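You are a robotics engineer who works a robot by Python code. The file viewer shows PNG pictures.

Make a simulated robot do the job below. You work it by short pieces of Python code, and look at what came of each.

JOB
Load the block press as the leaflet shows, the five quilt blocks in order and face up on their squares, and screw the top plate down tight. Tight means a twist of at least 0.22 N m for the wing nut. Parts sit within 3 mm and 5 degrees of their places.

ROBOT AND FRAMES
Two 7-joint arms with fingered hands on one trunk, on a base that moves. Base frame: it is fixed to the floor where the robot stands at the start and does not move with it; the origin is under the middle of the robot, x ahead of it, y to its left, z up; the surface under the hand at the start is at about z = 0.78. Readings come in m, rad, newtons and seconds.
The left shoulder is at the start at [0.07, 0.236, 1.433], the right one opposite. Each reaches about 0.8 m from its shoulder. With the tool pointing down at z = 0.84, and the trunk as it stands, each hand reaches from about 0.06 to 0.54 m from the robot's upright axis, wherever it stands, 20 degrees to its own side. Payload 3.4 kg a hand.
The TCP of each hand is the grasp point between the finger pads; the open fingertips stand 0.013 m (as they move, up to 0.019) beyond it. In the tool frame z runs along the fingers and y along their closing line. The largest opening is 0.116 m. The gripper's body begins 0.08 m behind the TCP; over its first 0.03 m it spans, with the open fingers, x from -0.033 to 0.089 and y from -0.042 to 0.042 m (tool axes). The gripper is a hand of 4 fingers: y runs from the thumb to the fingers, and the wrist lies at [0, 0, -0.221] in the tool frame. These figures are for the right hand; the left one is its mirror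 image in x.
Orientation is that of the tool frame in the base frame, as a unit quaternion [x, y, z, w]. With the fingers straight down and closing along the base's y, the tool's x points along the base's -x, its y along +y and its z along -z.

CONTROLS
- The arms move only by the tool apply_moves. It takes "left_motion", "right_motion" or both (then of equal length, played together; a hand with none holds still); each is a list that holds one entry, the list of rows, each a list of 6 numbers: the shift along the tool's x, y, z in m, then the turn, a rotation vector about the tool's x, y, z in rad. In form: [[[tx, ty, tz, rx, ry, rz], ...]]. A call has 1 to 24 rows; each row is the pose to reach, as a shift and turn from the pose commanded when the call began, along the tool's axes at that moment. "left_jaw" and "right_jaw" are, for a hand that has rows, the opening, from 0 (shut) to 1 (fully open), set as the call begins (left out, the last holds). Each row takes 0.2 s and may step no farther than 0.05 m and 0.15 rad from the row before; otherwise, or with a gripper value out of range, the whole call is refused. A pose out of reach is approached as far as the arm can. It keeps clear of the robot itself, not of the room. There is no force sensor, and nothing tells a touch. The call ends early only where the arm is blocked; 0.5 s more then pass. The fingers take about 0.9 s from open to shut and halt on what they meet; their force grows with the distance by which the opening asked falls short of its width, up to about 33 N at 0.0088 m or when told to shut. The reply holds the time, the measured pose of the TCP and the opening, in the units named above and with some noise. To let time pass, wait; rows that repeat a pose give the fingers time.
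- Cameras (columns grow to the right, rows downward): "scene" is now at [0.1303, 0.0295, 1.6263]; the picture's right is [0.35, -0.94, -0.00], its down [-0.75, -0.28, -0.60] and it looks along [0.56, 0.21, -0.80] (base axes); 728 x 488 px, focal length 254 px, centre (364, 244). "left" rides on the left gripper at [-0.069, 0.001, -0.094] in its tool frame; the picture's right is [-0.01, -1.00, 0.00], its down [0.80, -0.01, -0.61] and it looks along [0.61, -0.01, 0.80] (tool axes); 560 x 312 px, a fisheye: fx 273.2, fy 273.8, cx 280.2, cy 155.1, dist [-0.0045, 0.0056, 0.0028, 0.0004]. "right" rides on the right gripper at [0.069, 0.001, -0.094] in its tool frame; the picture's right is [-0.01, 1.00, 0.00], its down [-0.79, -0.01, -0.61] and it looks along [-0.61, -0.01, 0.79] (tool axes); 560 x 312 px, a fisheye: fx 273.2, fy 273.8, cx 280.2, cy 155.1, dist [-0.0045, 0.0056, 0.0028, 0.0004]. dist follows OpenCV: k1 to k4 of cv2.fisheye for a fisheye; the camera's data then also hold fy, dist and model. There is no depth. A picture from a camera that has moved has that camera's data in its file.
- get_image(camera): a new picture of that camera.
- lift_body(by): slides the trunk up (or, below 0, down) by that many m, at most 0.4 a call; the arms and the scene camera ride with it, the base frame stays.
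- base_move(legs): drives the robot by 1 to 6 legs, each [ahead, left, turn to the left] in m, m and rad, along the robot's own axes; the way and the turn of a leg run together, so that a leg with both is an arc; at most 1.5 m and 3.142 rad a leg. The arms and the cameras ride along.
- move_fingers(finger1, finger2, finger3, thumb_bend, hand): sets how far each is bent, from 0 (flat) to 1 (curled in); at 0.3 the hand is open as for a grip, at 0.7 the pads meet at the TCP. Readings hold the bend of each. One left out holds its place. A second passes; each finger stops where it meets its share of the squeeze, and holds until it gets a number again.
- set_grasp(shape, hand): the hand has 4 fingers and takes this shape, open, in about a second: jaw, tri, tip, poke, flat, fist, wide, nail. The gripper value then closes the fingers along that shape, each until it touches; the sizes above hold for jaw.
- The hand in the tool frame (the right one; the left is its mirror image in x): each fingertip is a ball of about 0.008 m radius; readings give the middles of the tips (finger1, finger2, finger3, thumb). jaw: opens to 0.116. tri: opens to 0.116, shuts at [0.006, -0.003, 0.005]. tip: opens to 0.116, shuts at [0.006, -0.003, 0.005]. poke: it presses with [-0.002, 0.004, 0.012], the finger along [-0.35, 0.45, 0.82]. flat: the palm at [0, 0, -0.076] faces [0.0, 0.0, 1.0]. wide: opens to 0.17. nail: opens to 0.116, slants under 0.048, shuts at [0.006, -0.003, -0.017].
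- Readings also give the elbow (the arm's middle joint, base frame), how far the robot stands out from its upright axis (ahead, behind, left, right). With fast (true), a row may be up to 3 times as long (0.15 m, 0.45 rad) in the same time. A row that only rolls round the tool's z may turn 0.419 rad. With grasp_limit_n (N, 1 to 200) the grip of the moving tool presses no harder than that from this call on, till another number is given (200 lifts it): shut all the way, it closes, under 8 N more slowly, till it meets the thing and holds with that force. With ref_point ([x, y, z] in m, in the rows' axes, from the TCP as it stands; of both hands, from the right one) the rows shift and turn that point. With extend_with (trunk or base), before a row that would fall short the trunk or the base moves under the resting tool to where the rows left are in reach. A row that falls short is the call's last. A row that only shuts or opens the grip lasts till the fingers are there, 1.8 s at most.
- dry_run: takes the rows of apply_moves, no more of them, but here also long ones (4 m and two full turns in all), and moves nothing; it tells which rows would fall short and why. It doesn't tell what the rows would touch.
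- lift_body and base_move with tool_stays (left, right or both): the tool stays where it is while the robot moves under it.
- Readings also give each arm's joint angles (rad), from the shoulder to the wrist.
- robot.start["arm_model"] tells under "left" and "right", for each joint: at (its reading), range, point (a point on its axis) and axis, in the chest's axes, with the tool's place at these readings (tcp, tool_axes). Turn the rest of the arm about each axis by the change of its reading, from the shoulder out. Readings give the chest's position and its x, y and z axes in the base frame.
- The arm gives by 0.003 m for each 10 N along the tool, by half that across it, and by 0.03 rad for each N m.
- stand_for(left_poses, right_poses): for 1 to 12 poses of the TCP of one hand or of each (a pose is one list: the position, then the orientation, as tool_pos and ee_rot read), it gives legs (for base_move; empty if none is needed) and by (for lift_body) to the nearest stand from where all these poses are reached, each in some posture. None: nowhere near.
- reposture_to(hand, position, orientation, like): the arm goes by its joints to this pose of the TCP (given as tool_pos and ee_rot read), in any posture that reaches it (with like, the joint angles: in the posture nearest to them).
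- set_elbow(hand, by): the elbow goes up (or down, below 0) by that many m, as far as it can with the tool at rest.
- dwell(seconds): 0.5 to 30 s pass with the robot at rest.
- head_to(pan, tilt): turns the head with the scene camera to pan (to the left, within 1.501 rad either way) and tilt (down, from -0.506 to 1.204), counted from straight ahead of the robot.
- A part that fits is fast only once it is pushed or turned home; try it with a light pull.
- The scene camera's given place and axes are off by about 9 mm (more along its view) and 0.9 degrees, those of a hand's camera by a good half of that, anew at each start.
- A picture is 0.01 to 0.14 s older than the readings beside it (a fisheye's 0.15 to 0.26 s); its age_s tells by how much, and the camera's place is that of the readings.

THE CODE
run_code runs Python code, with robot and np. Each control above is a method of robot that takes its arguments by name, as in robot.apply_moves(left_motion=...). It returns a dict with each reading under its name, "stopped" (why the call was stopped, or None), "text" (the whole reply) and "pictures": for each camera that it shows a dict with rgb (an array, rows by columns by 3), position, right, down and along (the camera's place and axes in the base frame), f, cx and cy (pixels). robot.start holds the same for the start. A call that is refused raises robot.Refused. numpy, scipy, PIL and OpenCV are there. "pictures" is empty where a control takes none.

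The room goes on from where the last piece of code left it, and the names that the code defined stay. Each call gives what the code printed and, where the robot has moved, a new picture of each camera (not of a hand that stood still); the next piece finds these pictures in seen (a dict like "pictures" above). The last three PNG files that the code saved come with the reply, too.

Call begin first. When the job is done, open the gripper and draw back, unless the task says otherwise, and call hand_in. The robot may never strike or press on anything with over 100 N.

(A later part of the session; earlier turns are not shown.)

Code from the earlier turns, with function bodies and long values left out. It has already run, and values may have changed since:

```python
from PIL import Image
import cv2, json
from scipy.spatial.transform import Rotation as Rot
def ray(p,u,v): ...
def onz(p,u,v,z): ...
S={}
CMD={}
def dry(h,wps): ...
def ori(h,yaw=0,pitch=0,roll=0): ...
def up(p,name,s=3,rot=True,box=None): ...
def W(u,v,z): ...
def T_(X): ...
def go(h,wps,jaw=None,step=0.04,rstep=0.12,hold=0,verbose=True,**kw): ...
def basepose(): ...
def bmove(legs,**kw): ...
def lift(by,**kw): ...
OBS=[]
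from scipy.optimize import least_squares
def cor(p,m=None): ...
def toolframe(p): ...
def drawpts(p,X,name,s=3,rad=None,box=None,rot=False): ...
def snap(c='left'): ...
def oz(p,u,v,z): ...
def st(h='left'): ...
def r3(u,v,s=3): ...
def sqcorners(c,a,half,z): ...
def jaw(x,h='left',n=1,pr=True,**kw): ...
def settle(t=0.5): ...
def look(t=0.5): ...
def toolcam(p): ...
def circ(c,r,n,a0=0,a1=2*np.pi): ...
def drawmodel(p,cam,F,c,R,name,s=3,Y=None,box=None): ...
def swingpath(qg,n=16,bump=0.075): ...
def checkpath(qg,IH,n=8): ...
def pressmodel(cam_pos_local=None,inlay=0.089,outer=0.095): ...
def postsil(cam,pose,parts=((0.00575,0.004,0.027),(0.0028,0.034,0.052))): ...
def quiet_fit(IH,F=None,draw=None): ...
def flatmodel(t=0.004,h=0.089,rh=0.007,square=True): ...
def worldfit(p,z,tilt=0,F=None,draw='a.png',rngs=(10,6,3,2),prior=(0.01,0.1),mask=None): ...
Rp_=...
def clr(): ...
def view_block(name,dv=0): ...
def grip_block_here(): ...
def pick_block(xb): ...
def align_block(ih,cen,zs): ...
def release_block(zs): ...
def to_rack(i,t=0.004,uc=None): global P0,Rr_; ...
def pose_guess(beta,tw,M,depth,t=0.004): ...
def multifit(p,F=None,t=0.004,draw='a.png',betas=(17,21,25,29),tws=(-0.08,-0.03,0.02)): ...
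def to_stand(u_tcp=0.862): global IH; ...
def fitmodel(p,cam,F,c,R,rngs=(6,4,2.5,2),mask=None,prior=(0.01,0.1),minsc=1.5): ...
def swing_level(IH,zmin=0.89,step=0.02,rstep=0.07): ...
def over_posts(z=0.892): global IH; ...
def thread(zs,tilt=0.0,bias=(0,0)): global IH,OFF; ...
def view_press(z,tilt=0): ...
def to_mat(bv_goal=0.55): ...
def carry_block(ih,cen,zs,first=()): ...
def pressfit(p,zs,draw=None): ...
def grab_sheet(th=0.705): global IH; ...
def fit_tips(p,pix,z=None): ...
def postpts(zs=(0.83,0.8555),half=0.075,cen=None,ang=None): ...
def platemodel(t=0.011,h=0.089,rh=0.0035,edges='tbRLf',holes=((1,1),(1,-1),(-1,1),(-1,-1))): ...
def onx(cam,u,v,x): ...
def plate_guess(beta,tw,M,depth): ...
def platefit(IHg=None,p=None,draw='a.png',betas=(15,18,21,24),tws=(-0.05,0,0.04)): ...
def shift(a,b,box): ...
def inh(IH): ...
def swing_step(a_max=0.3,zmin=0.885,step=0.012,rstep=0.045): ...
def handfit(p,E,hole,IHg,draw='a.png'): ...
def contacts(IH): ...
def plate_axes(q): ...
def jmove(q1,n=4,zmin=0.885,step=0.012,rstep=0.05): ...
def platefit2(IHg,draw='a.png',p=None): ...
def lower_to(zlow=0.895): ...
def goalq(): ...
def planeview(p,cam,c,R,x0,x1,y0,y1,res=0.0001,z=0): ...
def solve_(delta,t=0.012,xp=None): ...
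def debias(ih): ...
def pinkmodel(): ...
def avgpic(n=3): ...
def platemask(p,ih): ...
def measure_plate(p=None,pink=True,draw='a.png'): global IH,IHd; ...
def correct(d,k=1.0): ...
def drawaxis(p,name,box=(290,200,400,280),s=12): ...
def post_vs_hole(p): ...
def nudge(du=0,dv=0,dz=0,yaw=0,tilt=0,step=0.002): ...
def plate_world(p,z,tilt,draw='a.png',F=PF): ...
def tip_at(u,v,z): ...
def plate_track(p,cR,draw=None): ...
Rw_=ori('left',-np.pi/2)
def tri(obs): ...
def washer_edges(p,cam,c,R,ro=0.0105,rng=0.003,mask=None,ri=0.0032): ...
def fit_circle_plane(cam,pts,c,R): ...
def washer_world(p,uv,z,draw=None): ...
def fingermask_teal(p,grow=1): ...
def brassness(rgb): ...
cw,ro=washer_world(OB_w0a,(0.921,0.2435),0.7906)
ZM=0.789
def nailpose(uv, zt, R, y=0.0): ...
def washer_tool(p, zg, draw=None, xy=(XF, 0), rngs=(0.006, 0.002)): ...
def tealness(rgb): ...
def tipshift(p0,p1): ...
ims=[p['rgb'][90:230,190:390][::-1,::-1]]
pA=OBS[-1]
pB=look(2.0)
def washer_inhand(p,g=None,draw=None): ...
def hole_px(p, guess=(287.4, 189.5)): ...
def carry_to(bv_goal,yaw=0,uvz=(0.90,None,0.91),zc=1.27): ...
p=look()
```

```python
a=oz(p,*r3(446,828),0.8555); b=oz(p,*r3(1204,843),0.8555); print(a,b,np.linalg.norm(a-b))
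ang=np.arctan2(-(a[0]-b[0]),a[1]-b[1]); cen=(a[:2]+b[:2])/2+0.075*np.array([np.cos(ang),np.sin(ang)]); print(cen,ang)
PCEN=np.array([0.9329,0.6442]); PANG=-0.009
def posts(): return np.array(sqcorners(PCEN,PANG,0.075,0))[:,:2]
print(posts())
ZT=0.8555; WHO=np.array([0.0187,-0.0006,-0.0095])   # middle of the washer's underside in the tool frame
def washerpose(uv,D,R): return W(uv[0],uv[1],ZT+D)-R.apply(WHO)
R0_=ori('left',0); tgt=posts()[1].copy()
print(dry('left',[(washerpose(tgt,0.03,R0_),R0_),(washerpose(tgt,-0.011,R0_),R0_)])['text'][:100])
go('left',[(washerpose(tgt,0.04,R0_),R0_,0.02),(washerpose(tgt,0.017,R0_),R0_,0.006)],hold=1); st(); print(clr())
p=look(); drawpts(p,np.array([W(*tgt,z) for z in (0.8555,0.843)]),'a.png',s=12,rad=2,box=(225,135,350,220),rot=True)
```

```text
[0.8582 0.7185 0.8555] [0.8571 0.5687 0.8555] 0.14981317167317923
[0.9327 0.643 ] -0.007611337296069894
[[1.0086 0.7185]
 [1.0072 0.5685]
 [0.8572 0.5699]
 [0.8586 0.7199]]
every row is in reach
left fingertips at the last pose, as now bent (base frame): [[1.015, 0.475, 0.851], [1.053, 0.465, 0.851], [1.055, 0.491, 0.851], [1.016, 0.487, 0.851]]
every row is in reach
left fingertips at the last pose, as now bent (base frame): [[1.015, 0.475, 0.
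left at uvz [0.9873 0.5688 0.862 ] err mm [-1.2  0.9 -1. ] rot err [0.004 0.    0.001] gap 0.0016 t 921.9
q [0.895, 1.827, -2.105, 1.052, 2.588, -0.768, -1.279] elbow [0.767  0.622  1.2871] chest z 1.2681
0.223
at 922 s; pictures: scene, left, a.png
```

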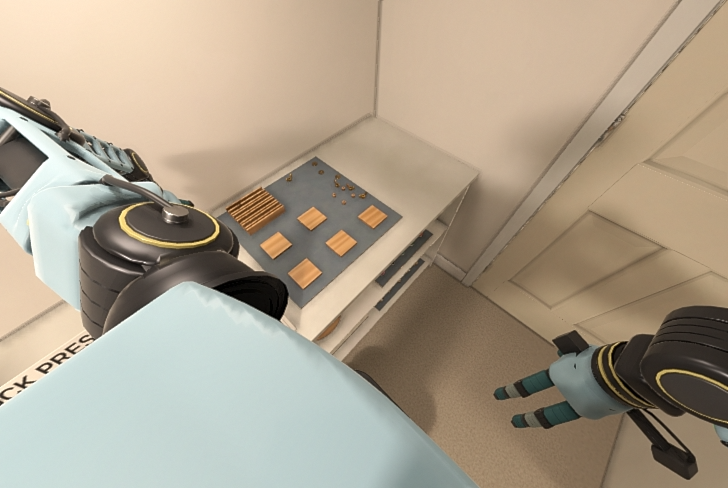

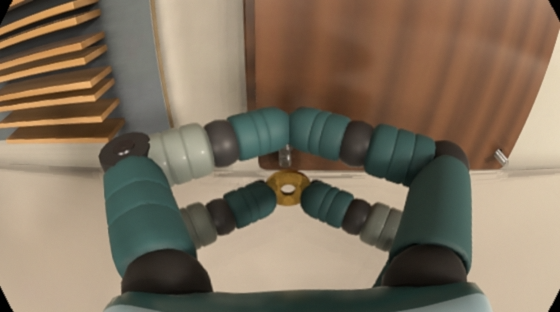

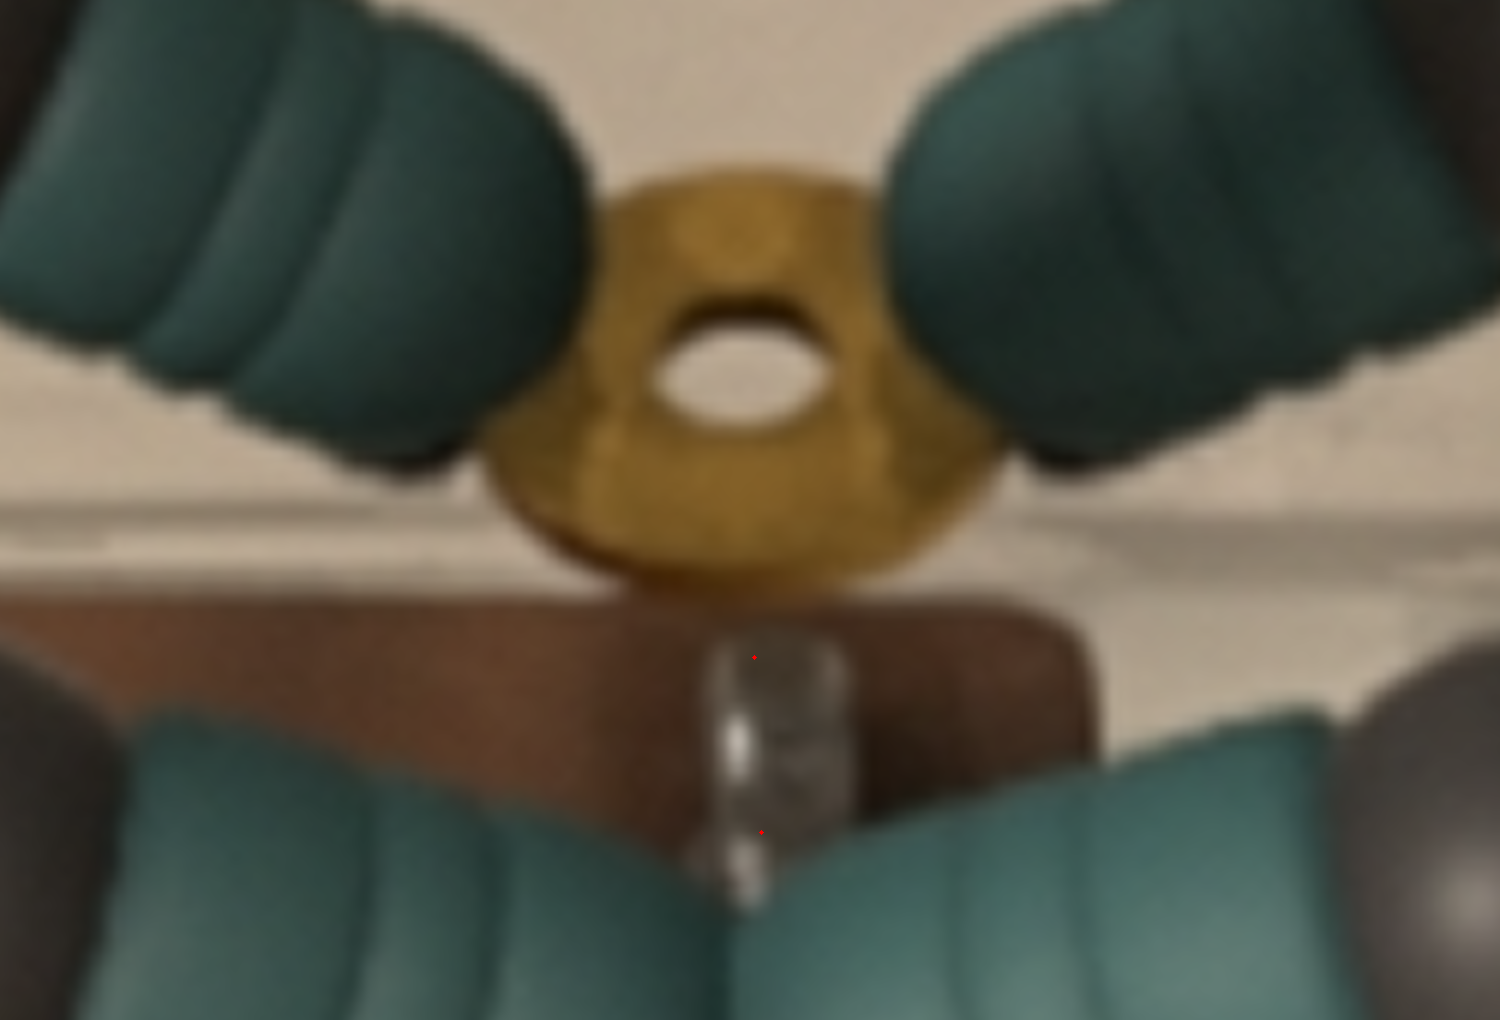

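```python
BOX=(225,135,350,220)
def zpx(X,Y,box=BOX,s=12): return (box[2]-X/s-0.5,box[3]-Y/s-0.5)
def hole_tool(p,px,z=-0.0111):
    h=onz(toolcam(p),*px,z); return h
def offset(p,tip_px,WHO):
    P,Rt=toolframe(p); t=T_(onz(cor(p),*tip_px,ZT)); h=T_(P+Rt@WHO); print('post',t,'washer',h,'washer-post mm',np.round((h-t)*1e3,2)); return t,h
h=hole_tool(p,zpx(745,364)); print(h); WHO=h+[0,0,0.0016]
t,hw=offset(p,zpx(778,670),WHO)
print('other',oz(p,503,160,0.8555))
up(p,'b.png',12,True,box=(470,135,530,180))
def shiftto(d,step=0.003):
    go('left',[(CMD['left'][0]+W(*d),None,step)],hold=1,verbose=False)
shiftto([t[0]-hw[0],t[1]-hw[1],0.004-(hw[2]-ZT)])
p=look(); P,Rt=toolframe(p); print(np.round((T_(P+Rt@WHO)-t)*1e3,2))
drawpts(p,np.array([W(t[0],t[1],z) for z in (0.8555,0.843)]),'a.png',s=12,rad=2,box=BOX,rot=True)
```

```text
[ 0.0189 -0.0006 -0.0111]
post [1.0065 0.5675 0.8555] washer [1.0073 0.5685 0.8715] washer-post mm [ 0.73  0.94 16.05]
other [1.0047 0.7134 0.8555]
[-0.03 -0.03  3.27]
at 924 s; pictures: scene, left, b.png, a.png
```

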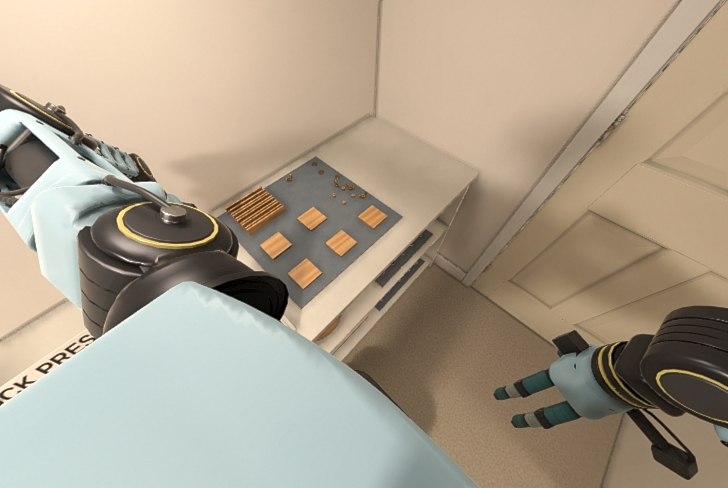

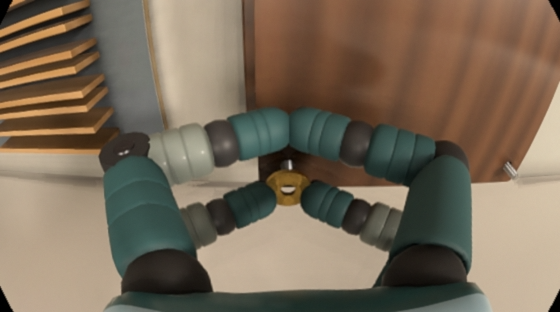

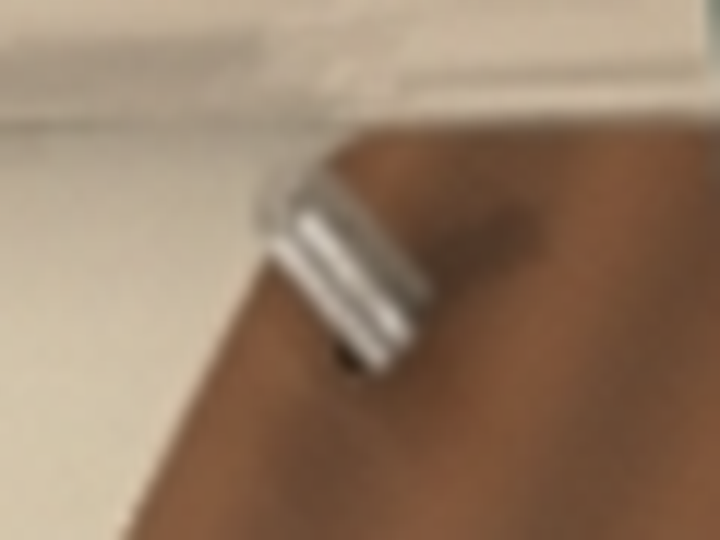

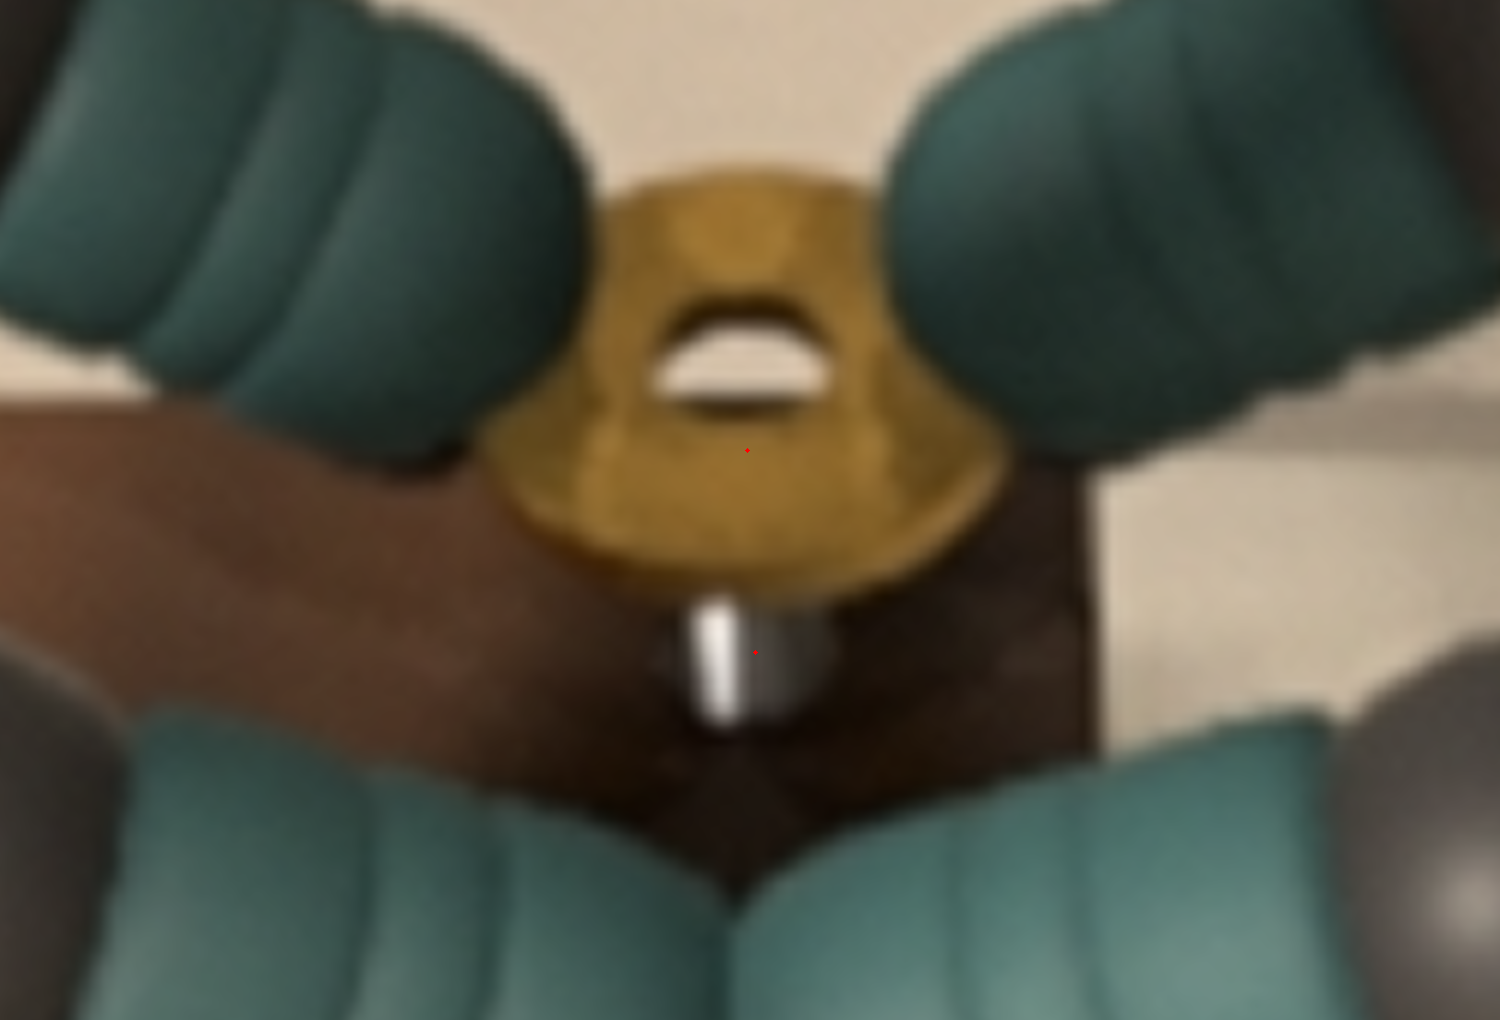

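```python
q=OBS[-2]; o2=oz(q,505.3,162.8,0.8555); print(o2,np.linalg.norm(o2-t))
def crop(p,box=(262,160,314,208),s=8): return cv2.resize(p['rgb'][box[1]:box[3],box[0]:box[2]][::-1,::-1],None,fx=s,fy=s,interpolation=cv2.INTER_CUBIC)
def washershift(p0,p1):
    try: return np.round(shift(brassness(p0['rgb']),brassness(p1['rgb']),(272,168,304,182)),2)
    except Exception: return np.array([9,9])
pref=p; ims=[]
for k in range(4):
    shiftto([0,-0.0001,-0.0013]); p=look(); P,Rt=toolframe(p); ims.append(crop(p)); ws=washershift(pref,p)
    print(np.round((T_(P+Rt@WHO)-t)*1e3,2),ws)
    if np.abs(ws).max()>1.0: break
Image.fromarray(np.hstack(ims)).save('a.png')
```

```text
[1.0072 0.7177 0.8555] 0.15014235423355723
[1.42 0.17 2.52] [ 0.02 -0.  ]
[-1.13 -0.57  1.3 ] [-0.13  0.04]
[ 0.35 -0.71 -0.39] [0.69 0.01]
[ 0.38  0.18 -0.49] [-0.82  0.08]
at 929 s; pictures: scene, left, a.png
```

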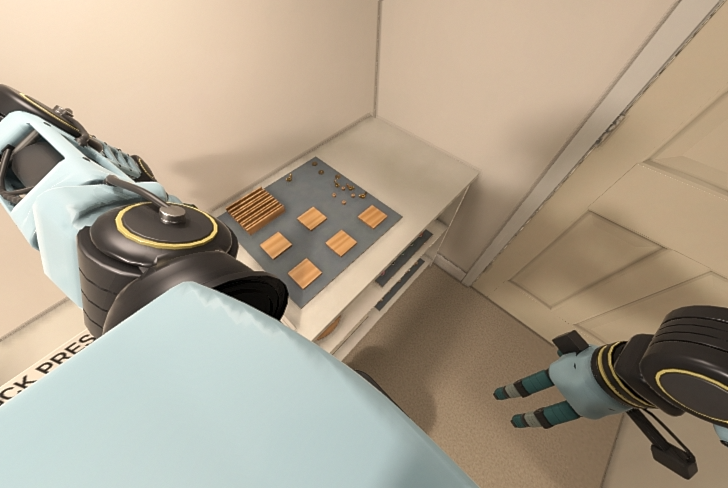

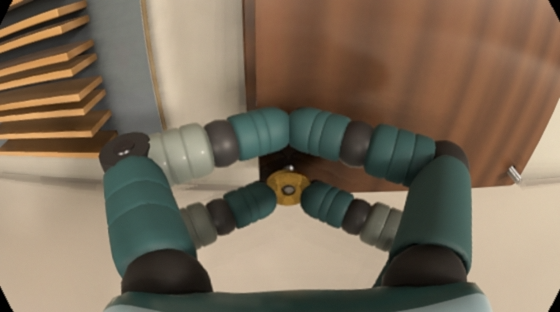

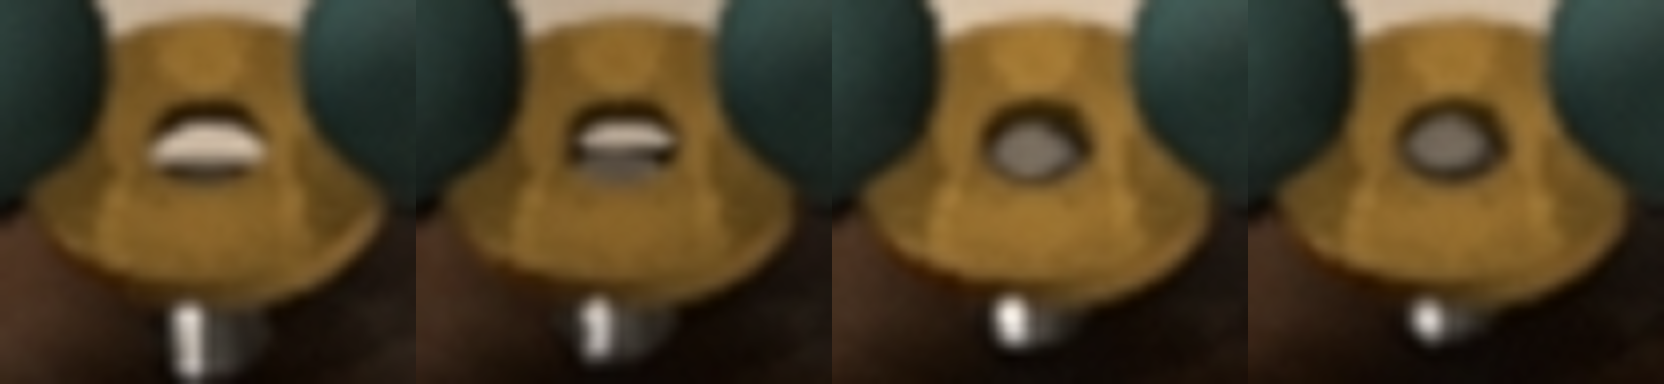

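```python
ims=[]
for k in range(4):
    shiftto([0,0,-0.002]); p=look(); P,Rt=toolframe(p); ims.append(crop(p)); ws=washershift(pref,p)
    print(np.round((T_(P+Rt@WHO)-t)*1e3,2),ws)
    if abs(ws[1])>1.5: break
Image.fromarray(np.hstack(ims)).save('a.png')
```

```text
[ 0.46 -0.72 -3.64] [-0.49  0.04]
[-0.35 -0.34 -4.65] [0.58 0.05]
[-0.29  0.28 -7.4 ] [0.26 0.08]
[  1.41   0.14 -10.11] [0.34 0.09]
at 933 s; pictures: scene, left, a.png
```

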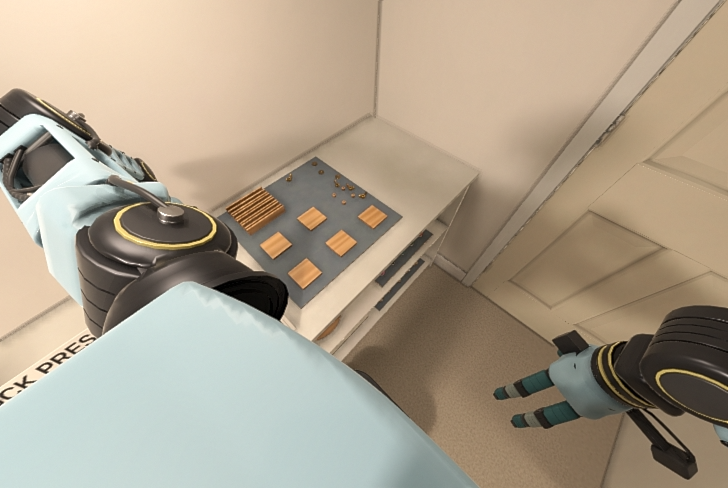

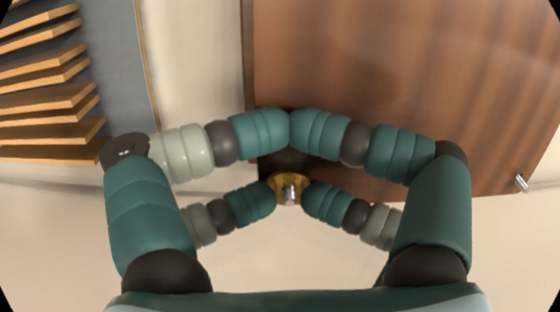

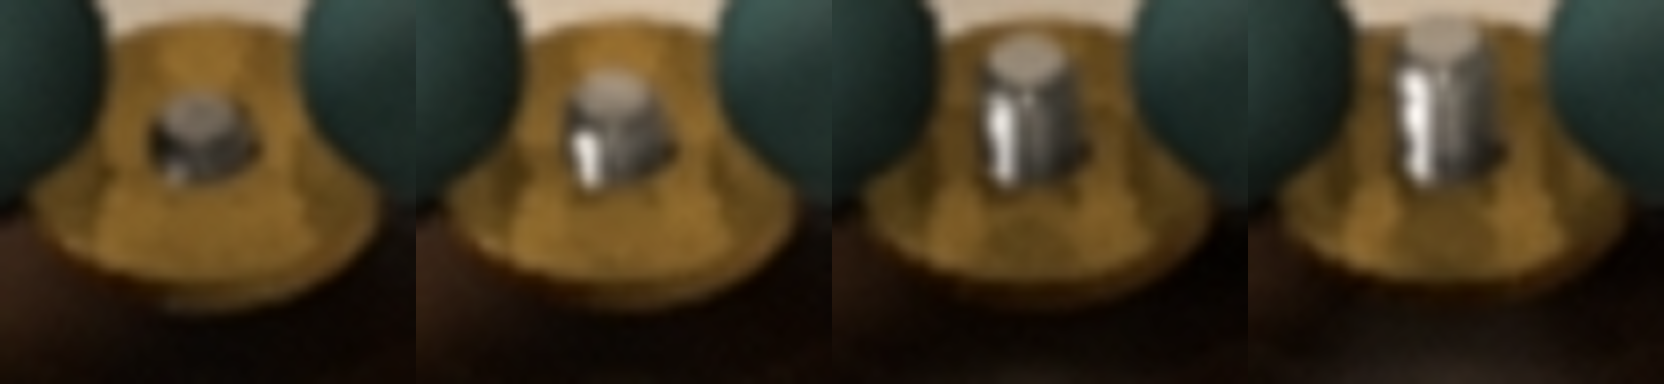

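```python
POST={1:t[:2].copy(),0:o2[:2].copy(),2:b[:2].copy(),3:a[:2].copy()}
jaw(0.22,n=5)
go('left',[(CMD['left'][0]+W(0,0,0.035),None,0.008)],hold=1)
p=look(); up(p,'a.png',6,True,box=(190,80,390,220))
```

```text
jaw 0.22 bend [0.66, 0.65, 0.66, 0.48] gap 0.0247 [[-0.0186, 0.021, -0.0161], [0.0188, 0.0206, -0.017], [0.0191, -0.02, -0.0169], [-0.0189, -0.0207, -0.0167]] t 935.0
left at uvz [0.9876 0.5667 0.8708] err mm [-0.2  0.1 -2. ] rot err [0.004 0.    0.001] gap 0.0247 t 936.5
at 937 s; pictures: scene, left, a.png
```

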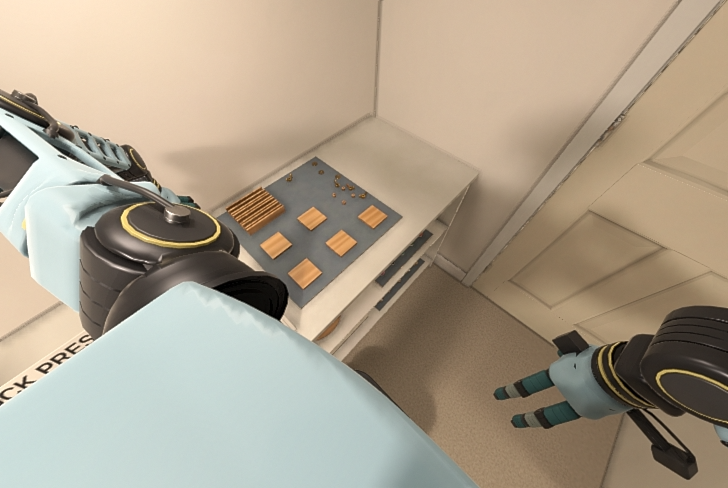

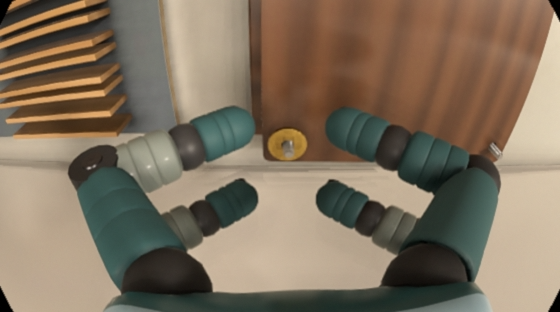

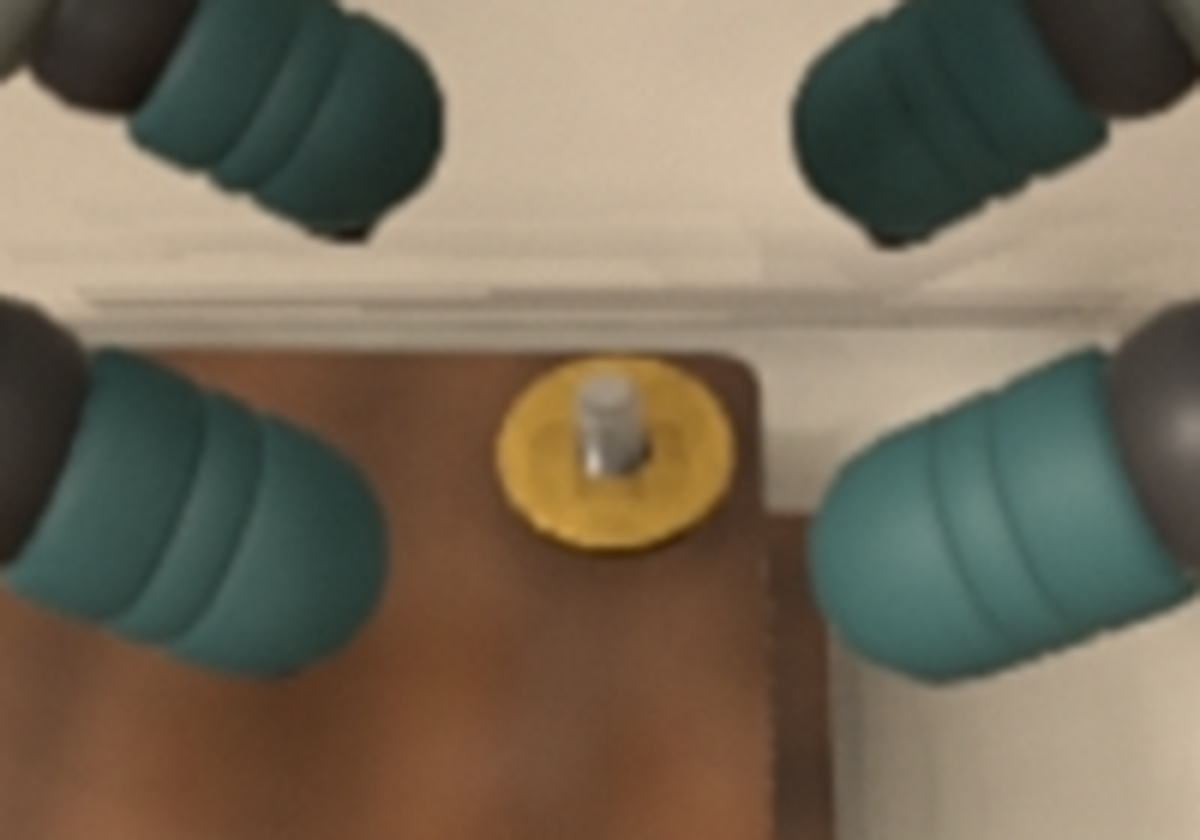

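```python
def drive_to(bv_goal,u_goal=0.2535):
    bu,bv,bh=basepose()
    if abs(bv-bv_goal)>0.05:
        bmove([[bv-bv_goal,0.2495-bu,-1.582-bh]]); bu,bv,bh=basepose()
    if abs(bu-u_goal)>0.003 or abs(bv-bv_goal)>0.012: bmove([[bv-bv_goal,u_goal-bu,-1.582-bh]])
def travel(bv_goal,yaw=0,zc=1.27):
    bu,bv,bh=basepose(); P=T_(CMD['left'][0])
    go('left',[(W(P[0],P[1],max(P[2],0.86)),None,0.012),(W(0.90,bv-0.10,0.91),ori('left',yaw),0.025)],rstep=0.1,hold=1,verbose=False)
    if abs(S['chest position'][2]-zc)>0.012: lift(zc-S['chest position'][2],tool_stays='left')
    st(); drive_to(bv_goal); print('tool',T_(S['left_tool_pos']),'leaflet',clr())
def hover_washer(uv,yaw,zc=None):
    global Rw_,cw
    Rw_=ori('left',yaw); jaw(0.19,n=3,pr=False)
    if zc: lift(zc-S['chest position'][2],tool_stays='left')
    t=dry('left',[(nailpose(uv,ZM+0.06,Rw_),Rw_),(nailpose(uv,ZM-0.003,Rw_),Rw_)])['text']; assert t.startswith('every row'),t
    go('left',[(nailpose(uv,ZM+0.085,Rw_),Rw_),(nailpose(uv,ZM+0.045,Rw_),Rw_,0.015)],hold=1); st()
    p=look(); cw,ro=washer_world(p,uv,0.7906); up(p,'a.png',3,True)
travel(0.27)
hover_washer((0.9427,0.0887),0,zc=1.235)
```

```text
q [0.627, 2.152, -1.752, 1.672, 2.243, -0.62, -0.874] elbow [0.738  0.6538 1.3686] chest z 1.2683
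base u,v,h [ 0.2458  0.2728 -1.581 ] t 941.9
base u,v,h [ 0.2529  0.2701 -1.581 ] t 942.9
tool [0.8963 0.1679 0.9101] leaflet 0.391
chest [0.2549 0.2672 1.2352]
every row is in reach
left fingertips at the last pose, as now bent (base frame): [[0.907, -0.01, 0.794], [0.945, -0.013, 0.794], [0.948, 0.025, 0.794], [0.911, 0.028, 0.794]]
left at uvz [0.9239 0.0886 0.825 ] err mm [ 0.2 -0.1  0.8] rot err [-0.002 -0.     0.001] gap 0.0217 t 946.9
q [0.59, 1.84, -1.637, 1.368, 2.227, -0.681, -0.789] elbow [0.7609 0.2179 1.2725] chest z 1.2352
washer [0.9429 0.0891 0.7906] OD 22.14 hole [0.9429 0.0889 0.7906] ID 5.99 48 48 0.09 0.14
at 947 s; pictures: scene, right, left, a.png
```

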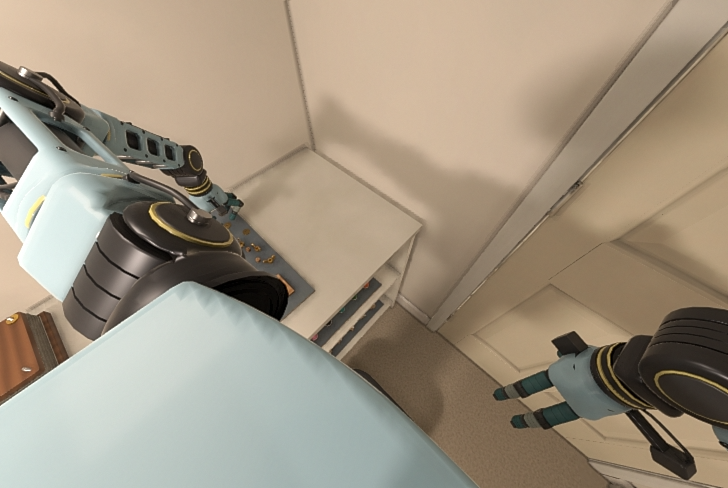

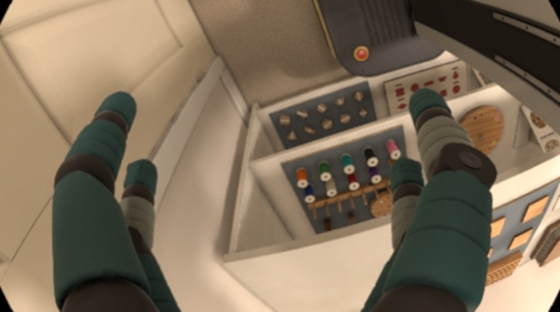

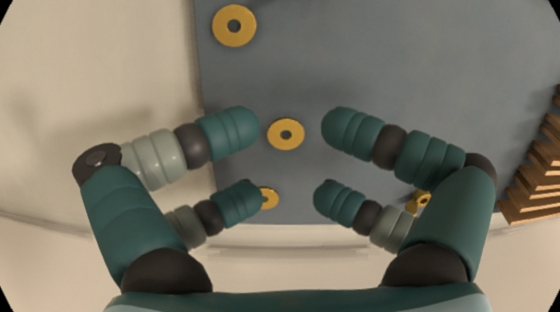

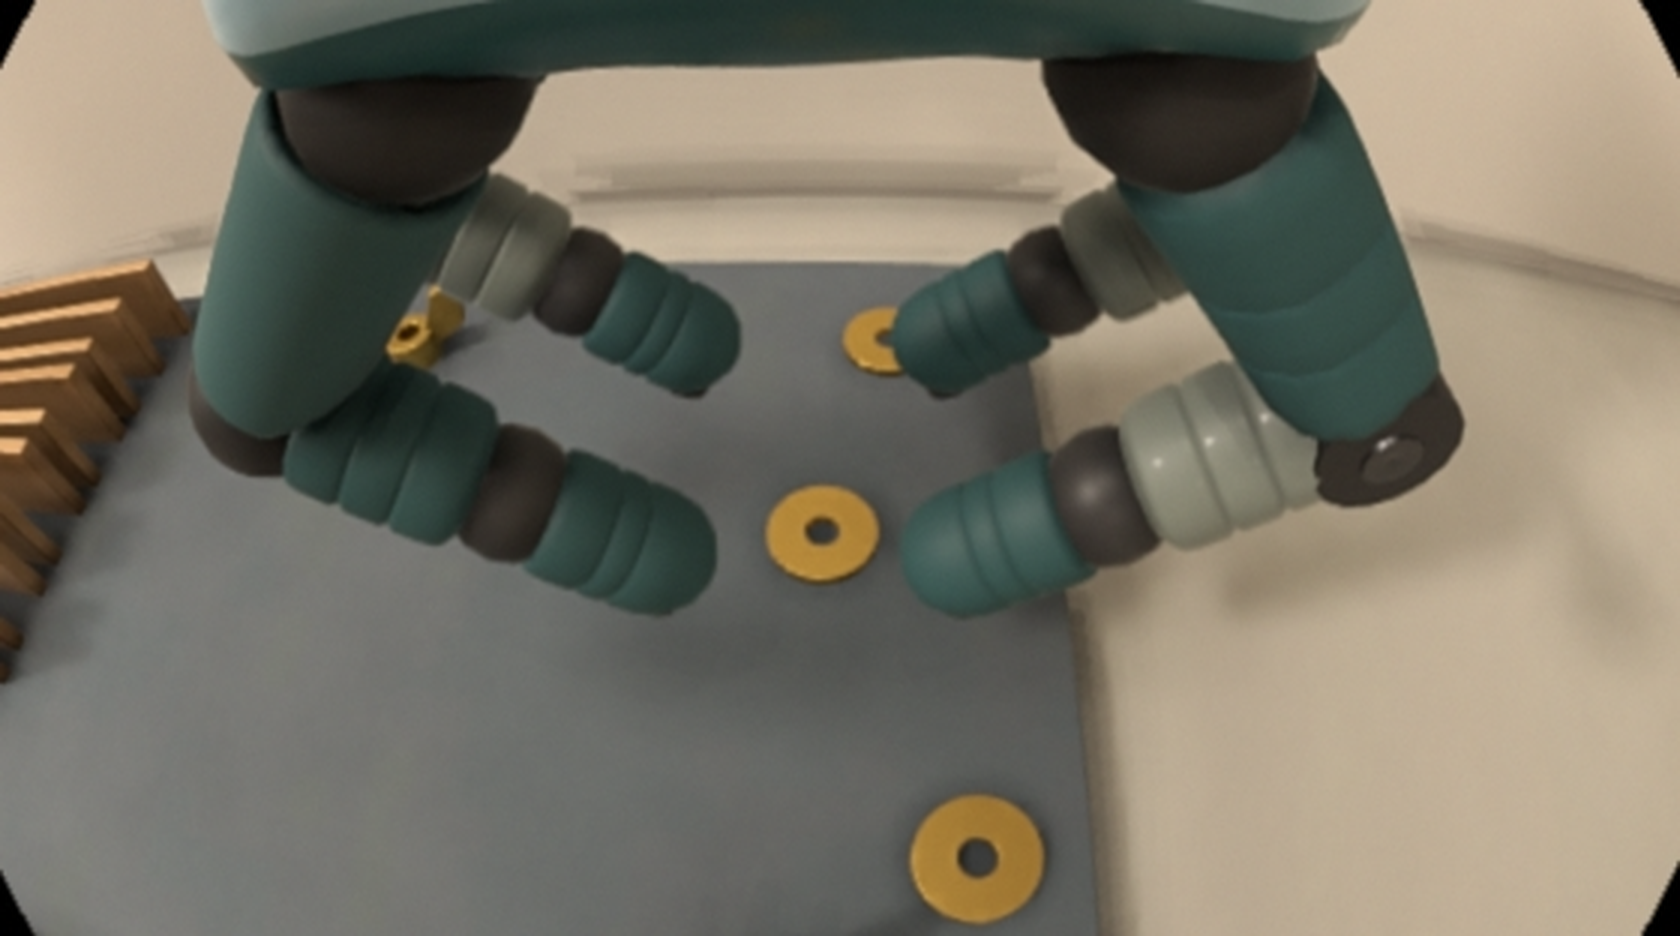

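```python
def pick_washer(uv):
    uv=np.array(uv[:2])
    go('left',[(nailpose(uv,ZM+0.02,Rw_),Rw_,0.01),(nailpose(uv,ZM+0.007,Rw_),Rw_,0.004)],hold=1,verbose=False)
    for zt in (0.003,-0.001):
        p=look(); Pt,Rt=toolframe(p); c,ro,ci=washer_tool(p,Pt[2]-0.7906)
        uv=uv+0.8*T_(Rw_.apply([c[0]-0.0188,c[1]-0.0,0]))[:2]
        go('left',[(nailpose(uv,ZM+zt,Rw_),Rw_,0.0015)],hold=1,verbose=False)
    for k in range(3):
        p=look(); Pt,Rt=toolframe(p); print('tips over mat',round(Pt[2]+0.0098-ZM,4),S['left_finger_gap']); c,ro,ci=washer_tool(p,-0.0111)
        if ro>0.01108 or k==2: break
        shiftto([0,0,-0.0008])
    assert abs(c[0]-0.0188)<0.0022 and abs(c[1])<0.002
    jaw(0.0,n=1,grasp_limit_n=5); p=look(); ims=[p['rgb'][130:230,228:348][::-1,::-1]]
    go('left',[(CMD['left'][0]+W(0,0,0.008),None,0.008)],hold=1,verbose=False)
    go('left',[(CMD['left'][0]+W(0,0,0.016),None,0.008)],hold=1,verbose=False)
    p=look(); ims.append(p['rgb'][130:230,228:348][::-1,::-1]); print(S['left_bend'],S['left_fingertips'])
    Image.fromarray(cv2.resize(np.hstack(ims),None,fx=6,fy=6,interpolation=cv2.INTER_CUBIC)).save('a.png')
pick_washer(cw)
```

```text
in tool mm [18.1 -0.2 -3.5] OD 22.21 hole [18.  -0.2] ID 6.21 48 48 0.14 0.12
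  in tool mm [18.7  0.4 -7.1] OD 22.28 hole [18.7  0.3] ID 6.37 48 48 0.13 0.11
tips over mat 0.0003 0.0217
  in tool mm [ 18.9   0.2 -11.1] OD 22.11 hole [18.8  0.1] ID 6.29 46 48 0.16 0.15
tips over mat 0.0 0.023
  in tool mm [ 18.8   0.1 -11.1] OD 22.23 hole [18.9  0. ] ID 6.34 47 48 0.11 0.14
jaw 0.0 bend [0.75, 0.71, 0.71, 0.52] gap 0.0055 [[-0.0192, 0.0076, -0.0179], [0.019, 0.0152, -0.0183], [0.0182, -0.0138, -0.0185], [-0.0187, -0.0093, -0.0176]] t 954.8
[0.76, 0.72, 0.72, 0.54] [[-0.019, 0.0056, -0.0181], [0.0183, 0.0141, -0.0171], [0.0195, -0.0123, -0.0169], [-0.0183, -0.0057, -0.0184]]
at 957 s; pictures: scene, left, a.png
```

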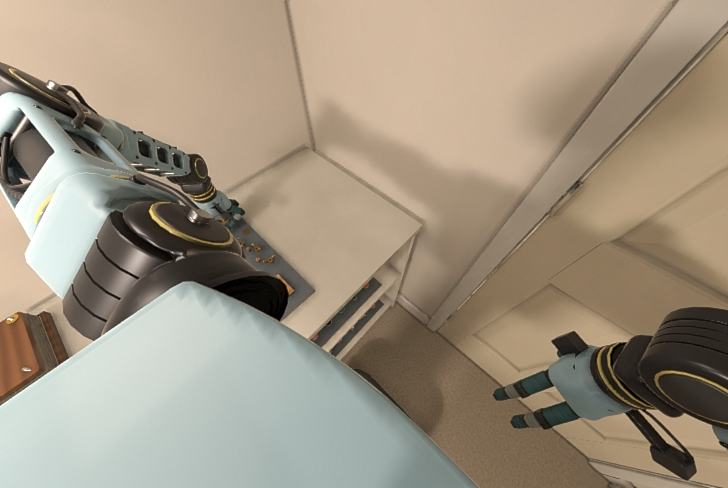

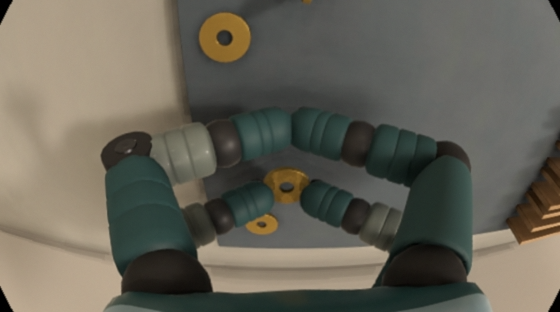

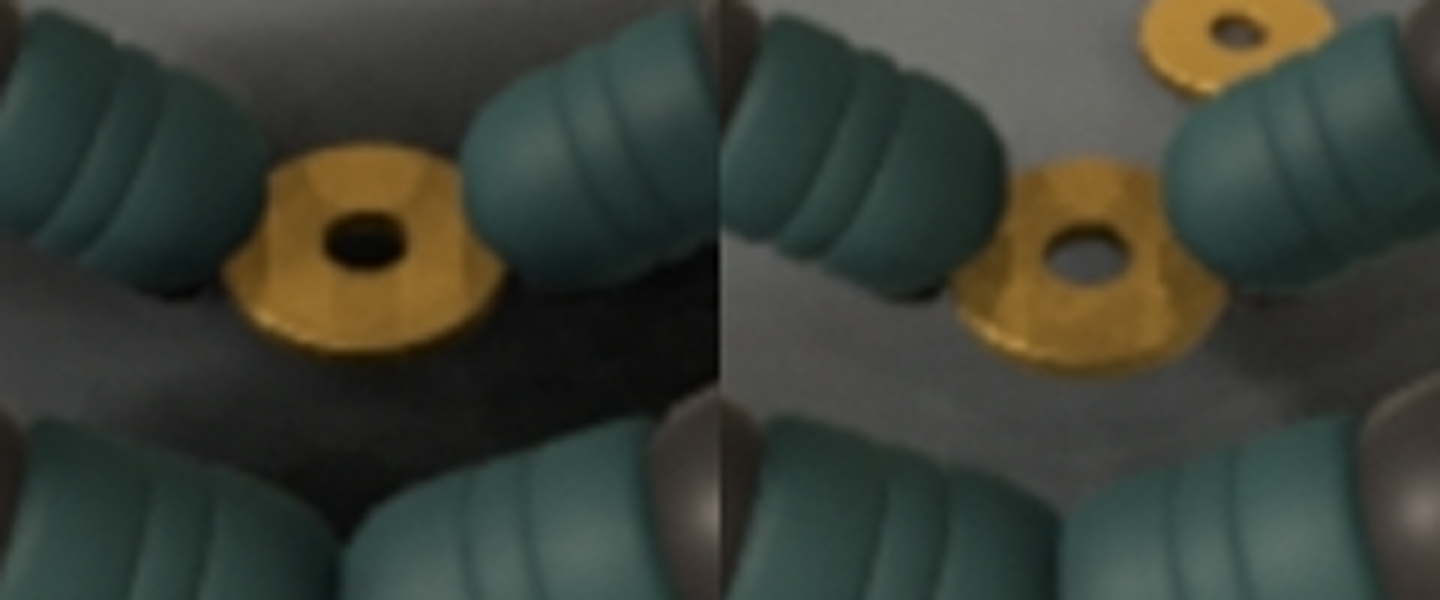

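```python
p0=OBS[-1]; p1=look(1.5); ws=washershift(p0,p1); print(ws); assert np.abs(ws).max()<0.5
def hover_post(i,yaw,bv):
    global Rp_,tgt
    Rp_=ori('left',yaw); tgt=POST[i].copy()
    travel(bv,yaw)
    t=dry('left',[(washerpose(tgt,0.045,Rp_),Rp_),(washerpose(tgt,-0.011,Rp_),Rp_)])['text']; assert t.startswith('every row'),t
    go('left',[(washerpose(tgt,0.045,Rp_),Rp_,0.02),(washerpose(tgt,0.017,Rp_),Rp_,0.006)],hold=1); st(); print(clr())
    p=look(); drawpts(p,np.array([W(*tgt,z) for z in (0.8555,0.843)]),'a.png',s=12,rad=2,box=BOX,rot=True); return p
p=hover_post(0,0,0.78)
```

```text
[-0.32 -0.03]
chest [0.256  0.2676 1.2665]
q [0.644, 2.164, -1.766, 1.665, 2.253, -0.632, -0.901] elbow [0.7355 0.2747 1.3675] chest z 1.2665
base u,v,h [ 0.2553  0.7776 -1.583 ] t 966.2
tool [0.9027 0.6812 0.9106] leaflet 0.215
every row is in reach
left fingertips at the last pose, as now bent (base frame): [[1.027, 0.623, 0.853], [1.064, 0.612, 0.852], [1.067, 0.638, 0.852], [1.028, 0.635, 0.853]]
left at uvz [0.9892 0.7154 0.8641] err mm [ 0.9 -1.7  1.1] rot err [ 0.006  0.002 -0.001] gap 0.0019 t 968.7
q [1.004, 1.878, -2.183, 1.061, 2.541, -0.784, -1.297] elbow [0.7585 0.763  1.2844] chest z 1.2673
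0.222
at 969 s; pictures: scene, right, left, a.png
```

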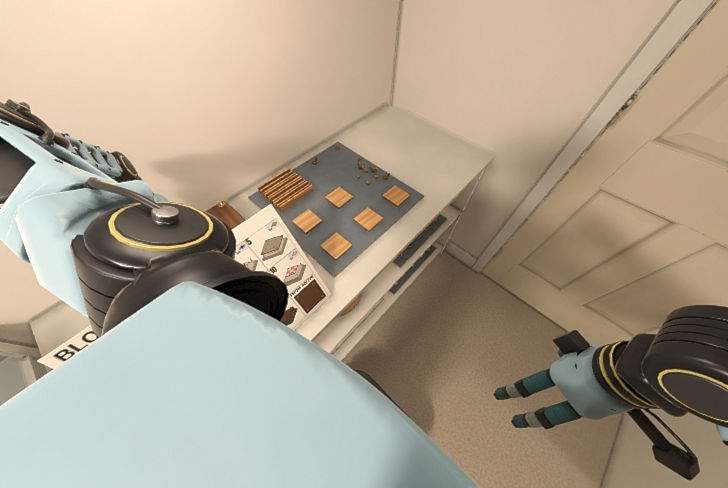

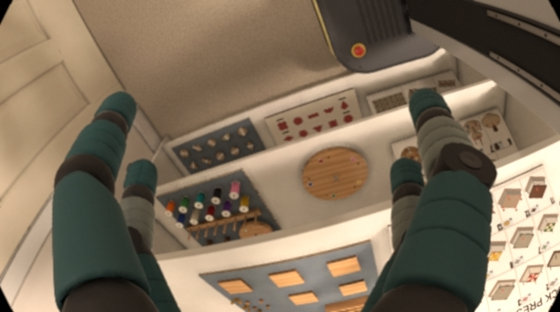

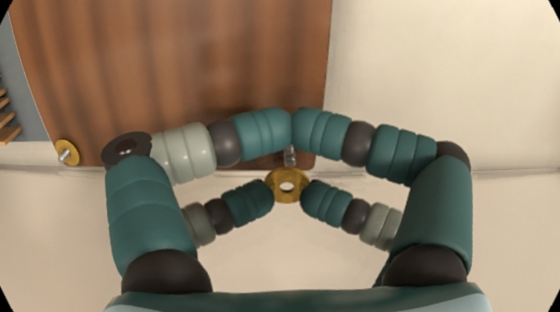

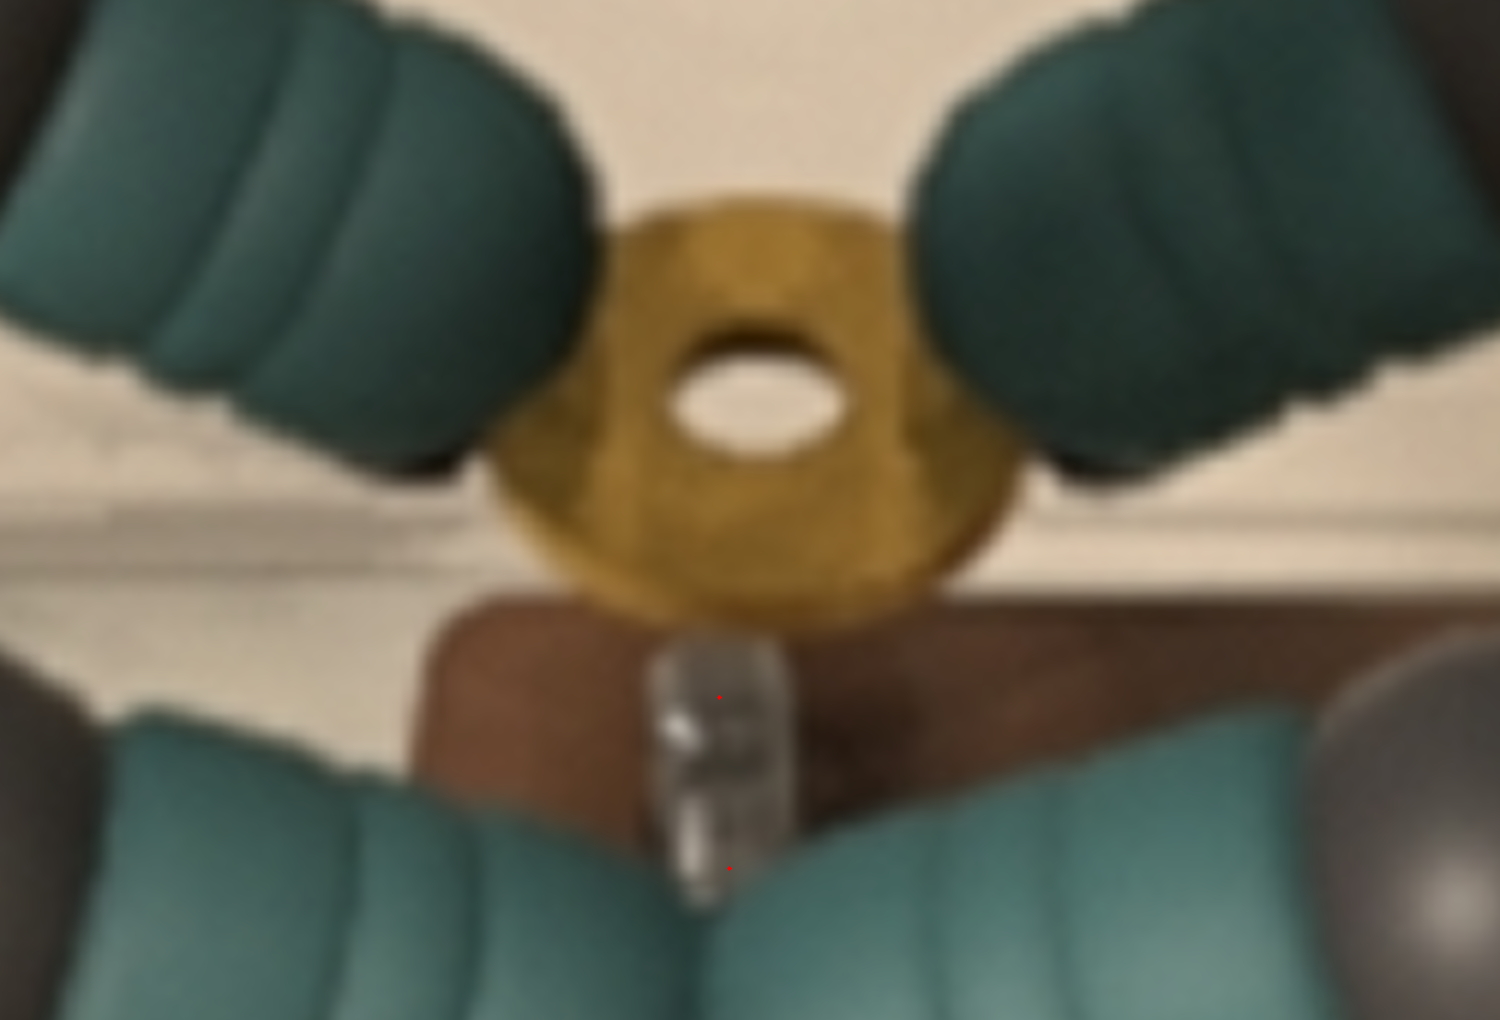

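```python
up(p,'b.png',14,True,box=(40,130,95,180))
settle(); q=snap(); print(T_(toolframe(p)[0]),T_(toolframe(q)[0]),T_(CMD['left'][0]))
```

```text
[0.989  0.7155 0.8639] [0.989  0.7156 0.8639] [0.9883 0.7171 0.863 ]
at 970 s; pictures: scene, b.png
```

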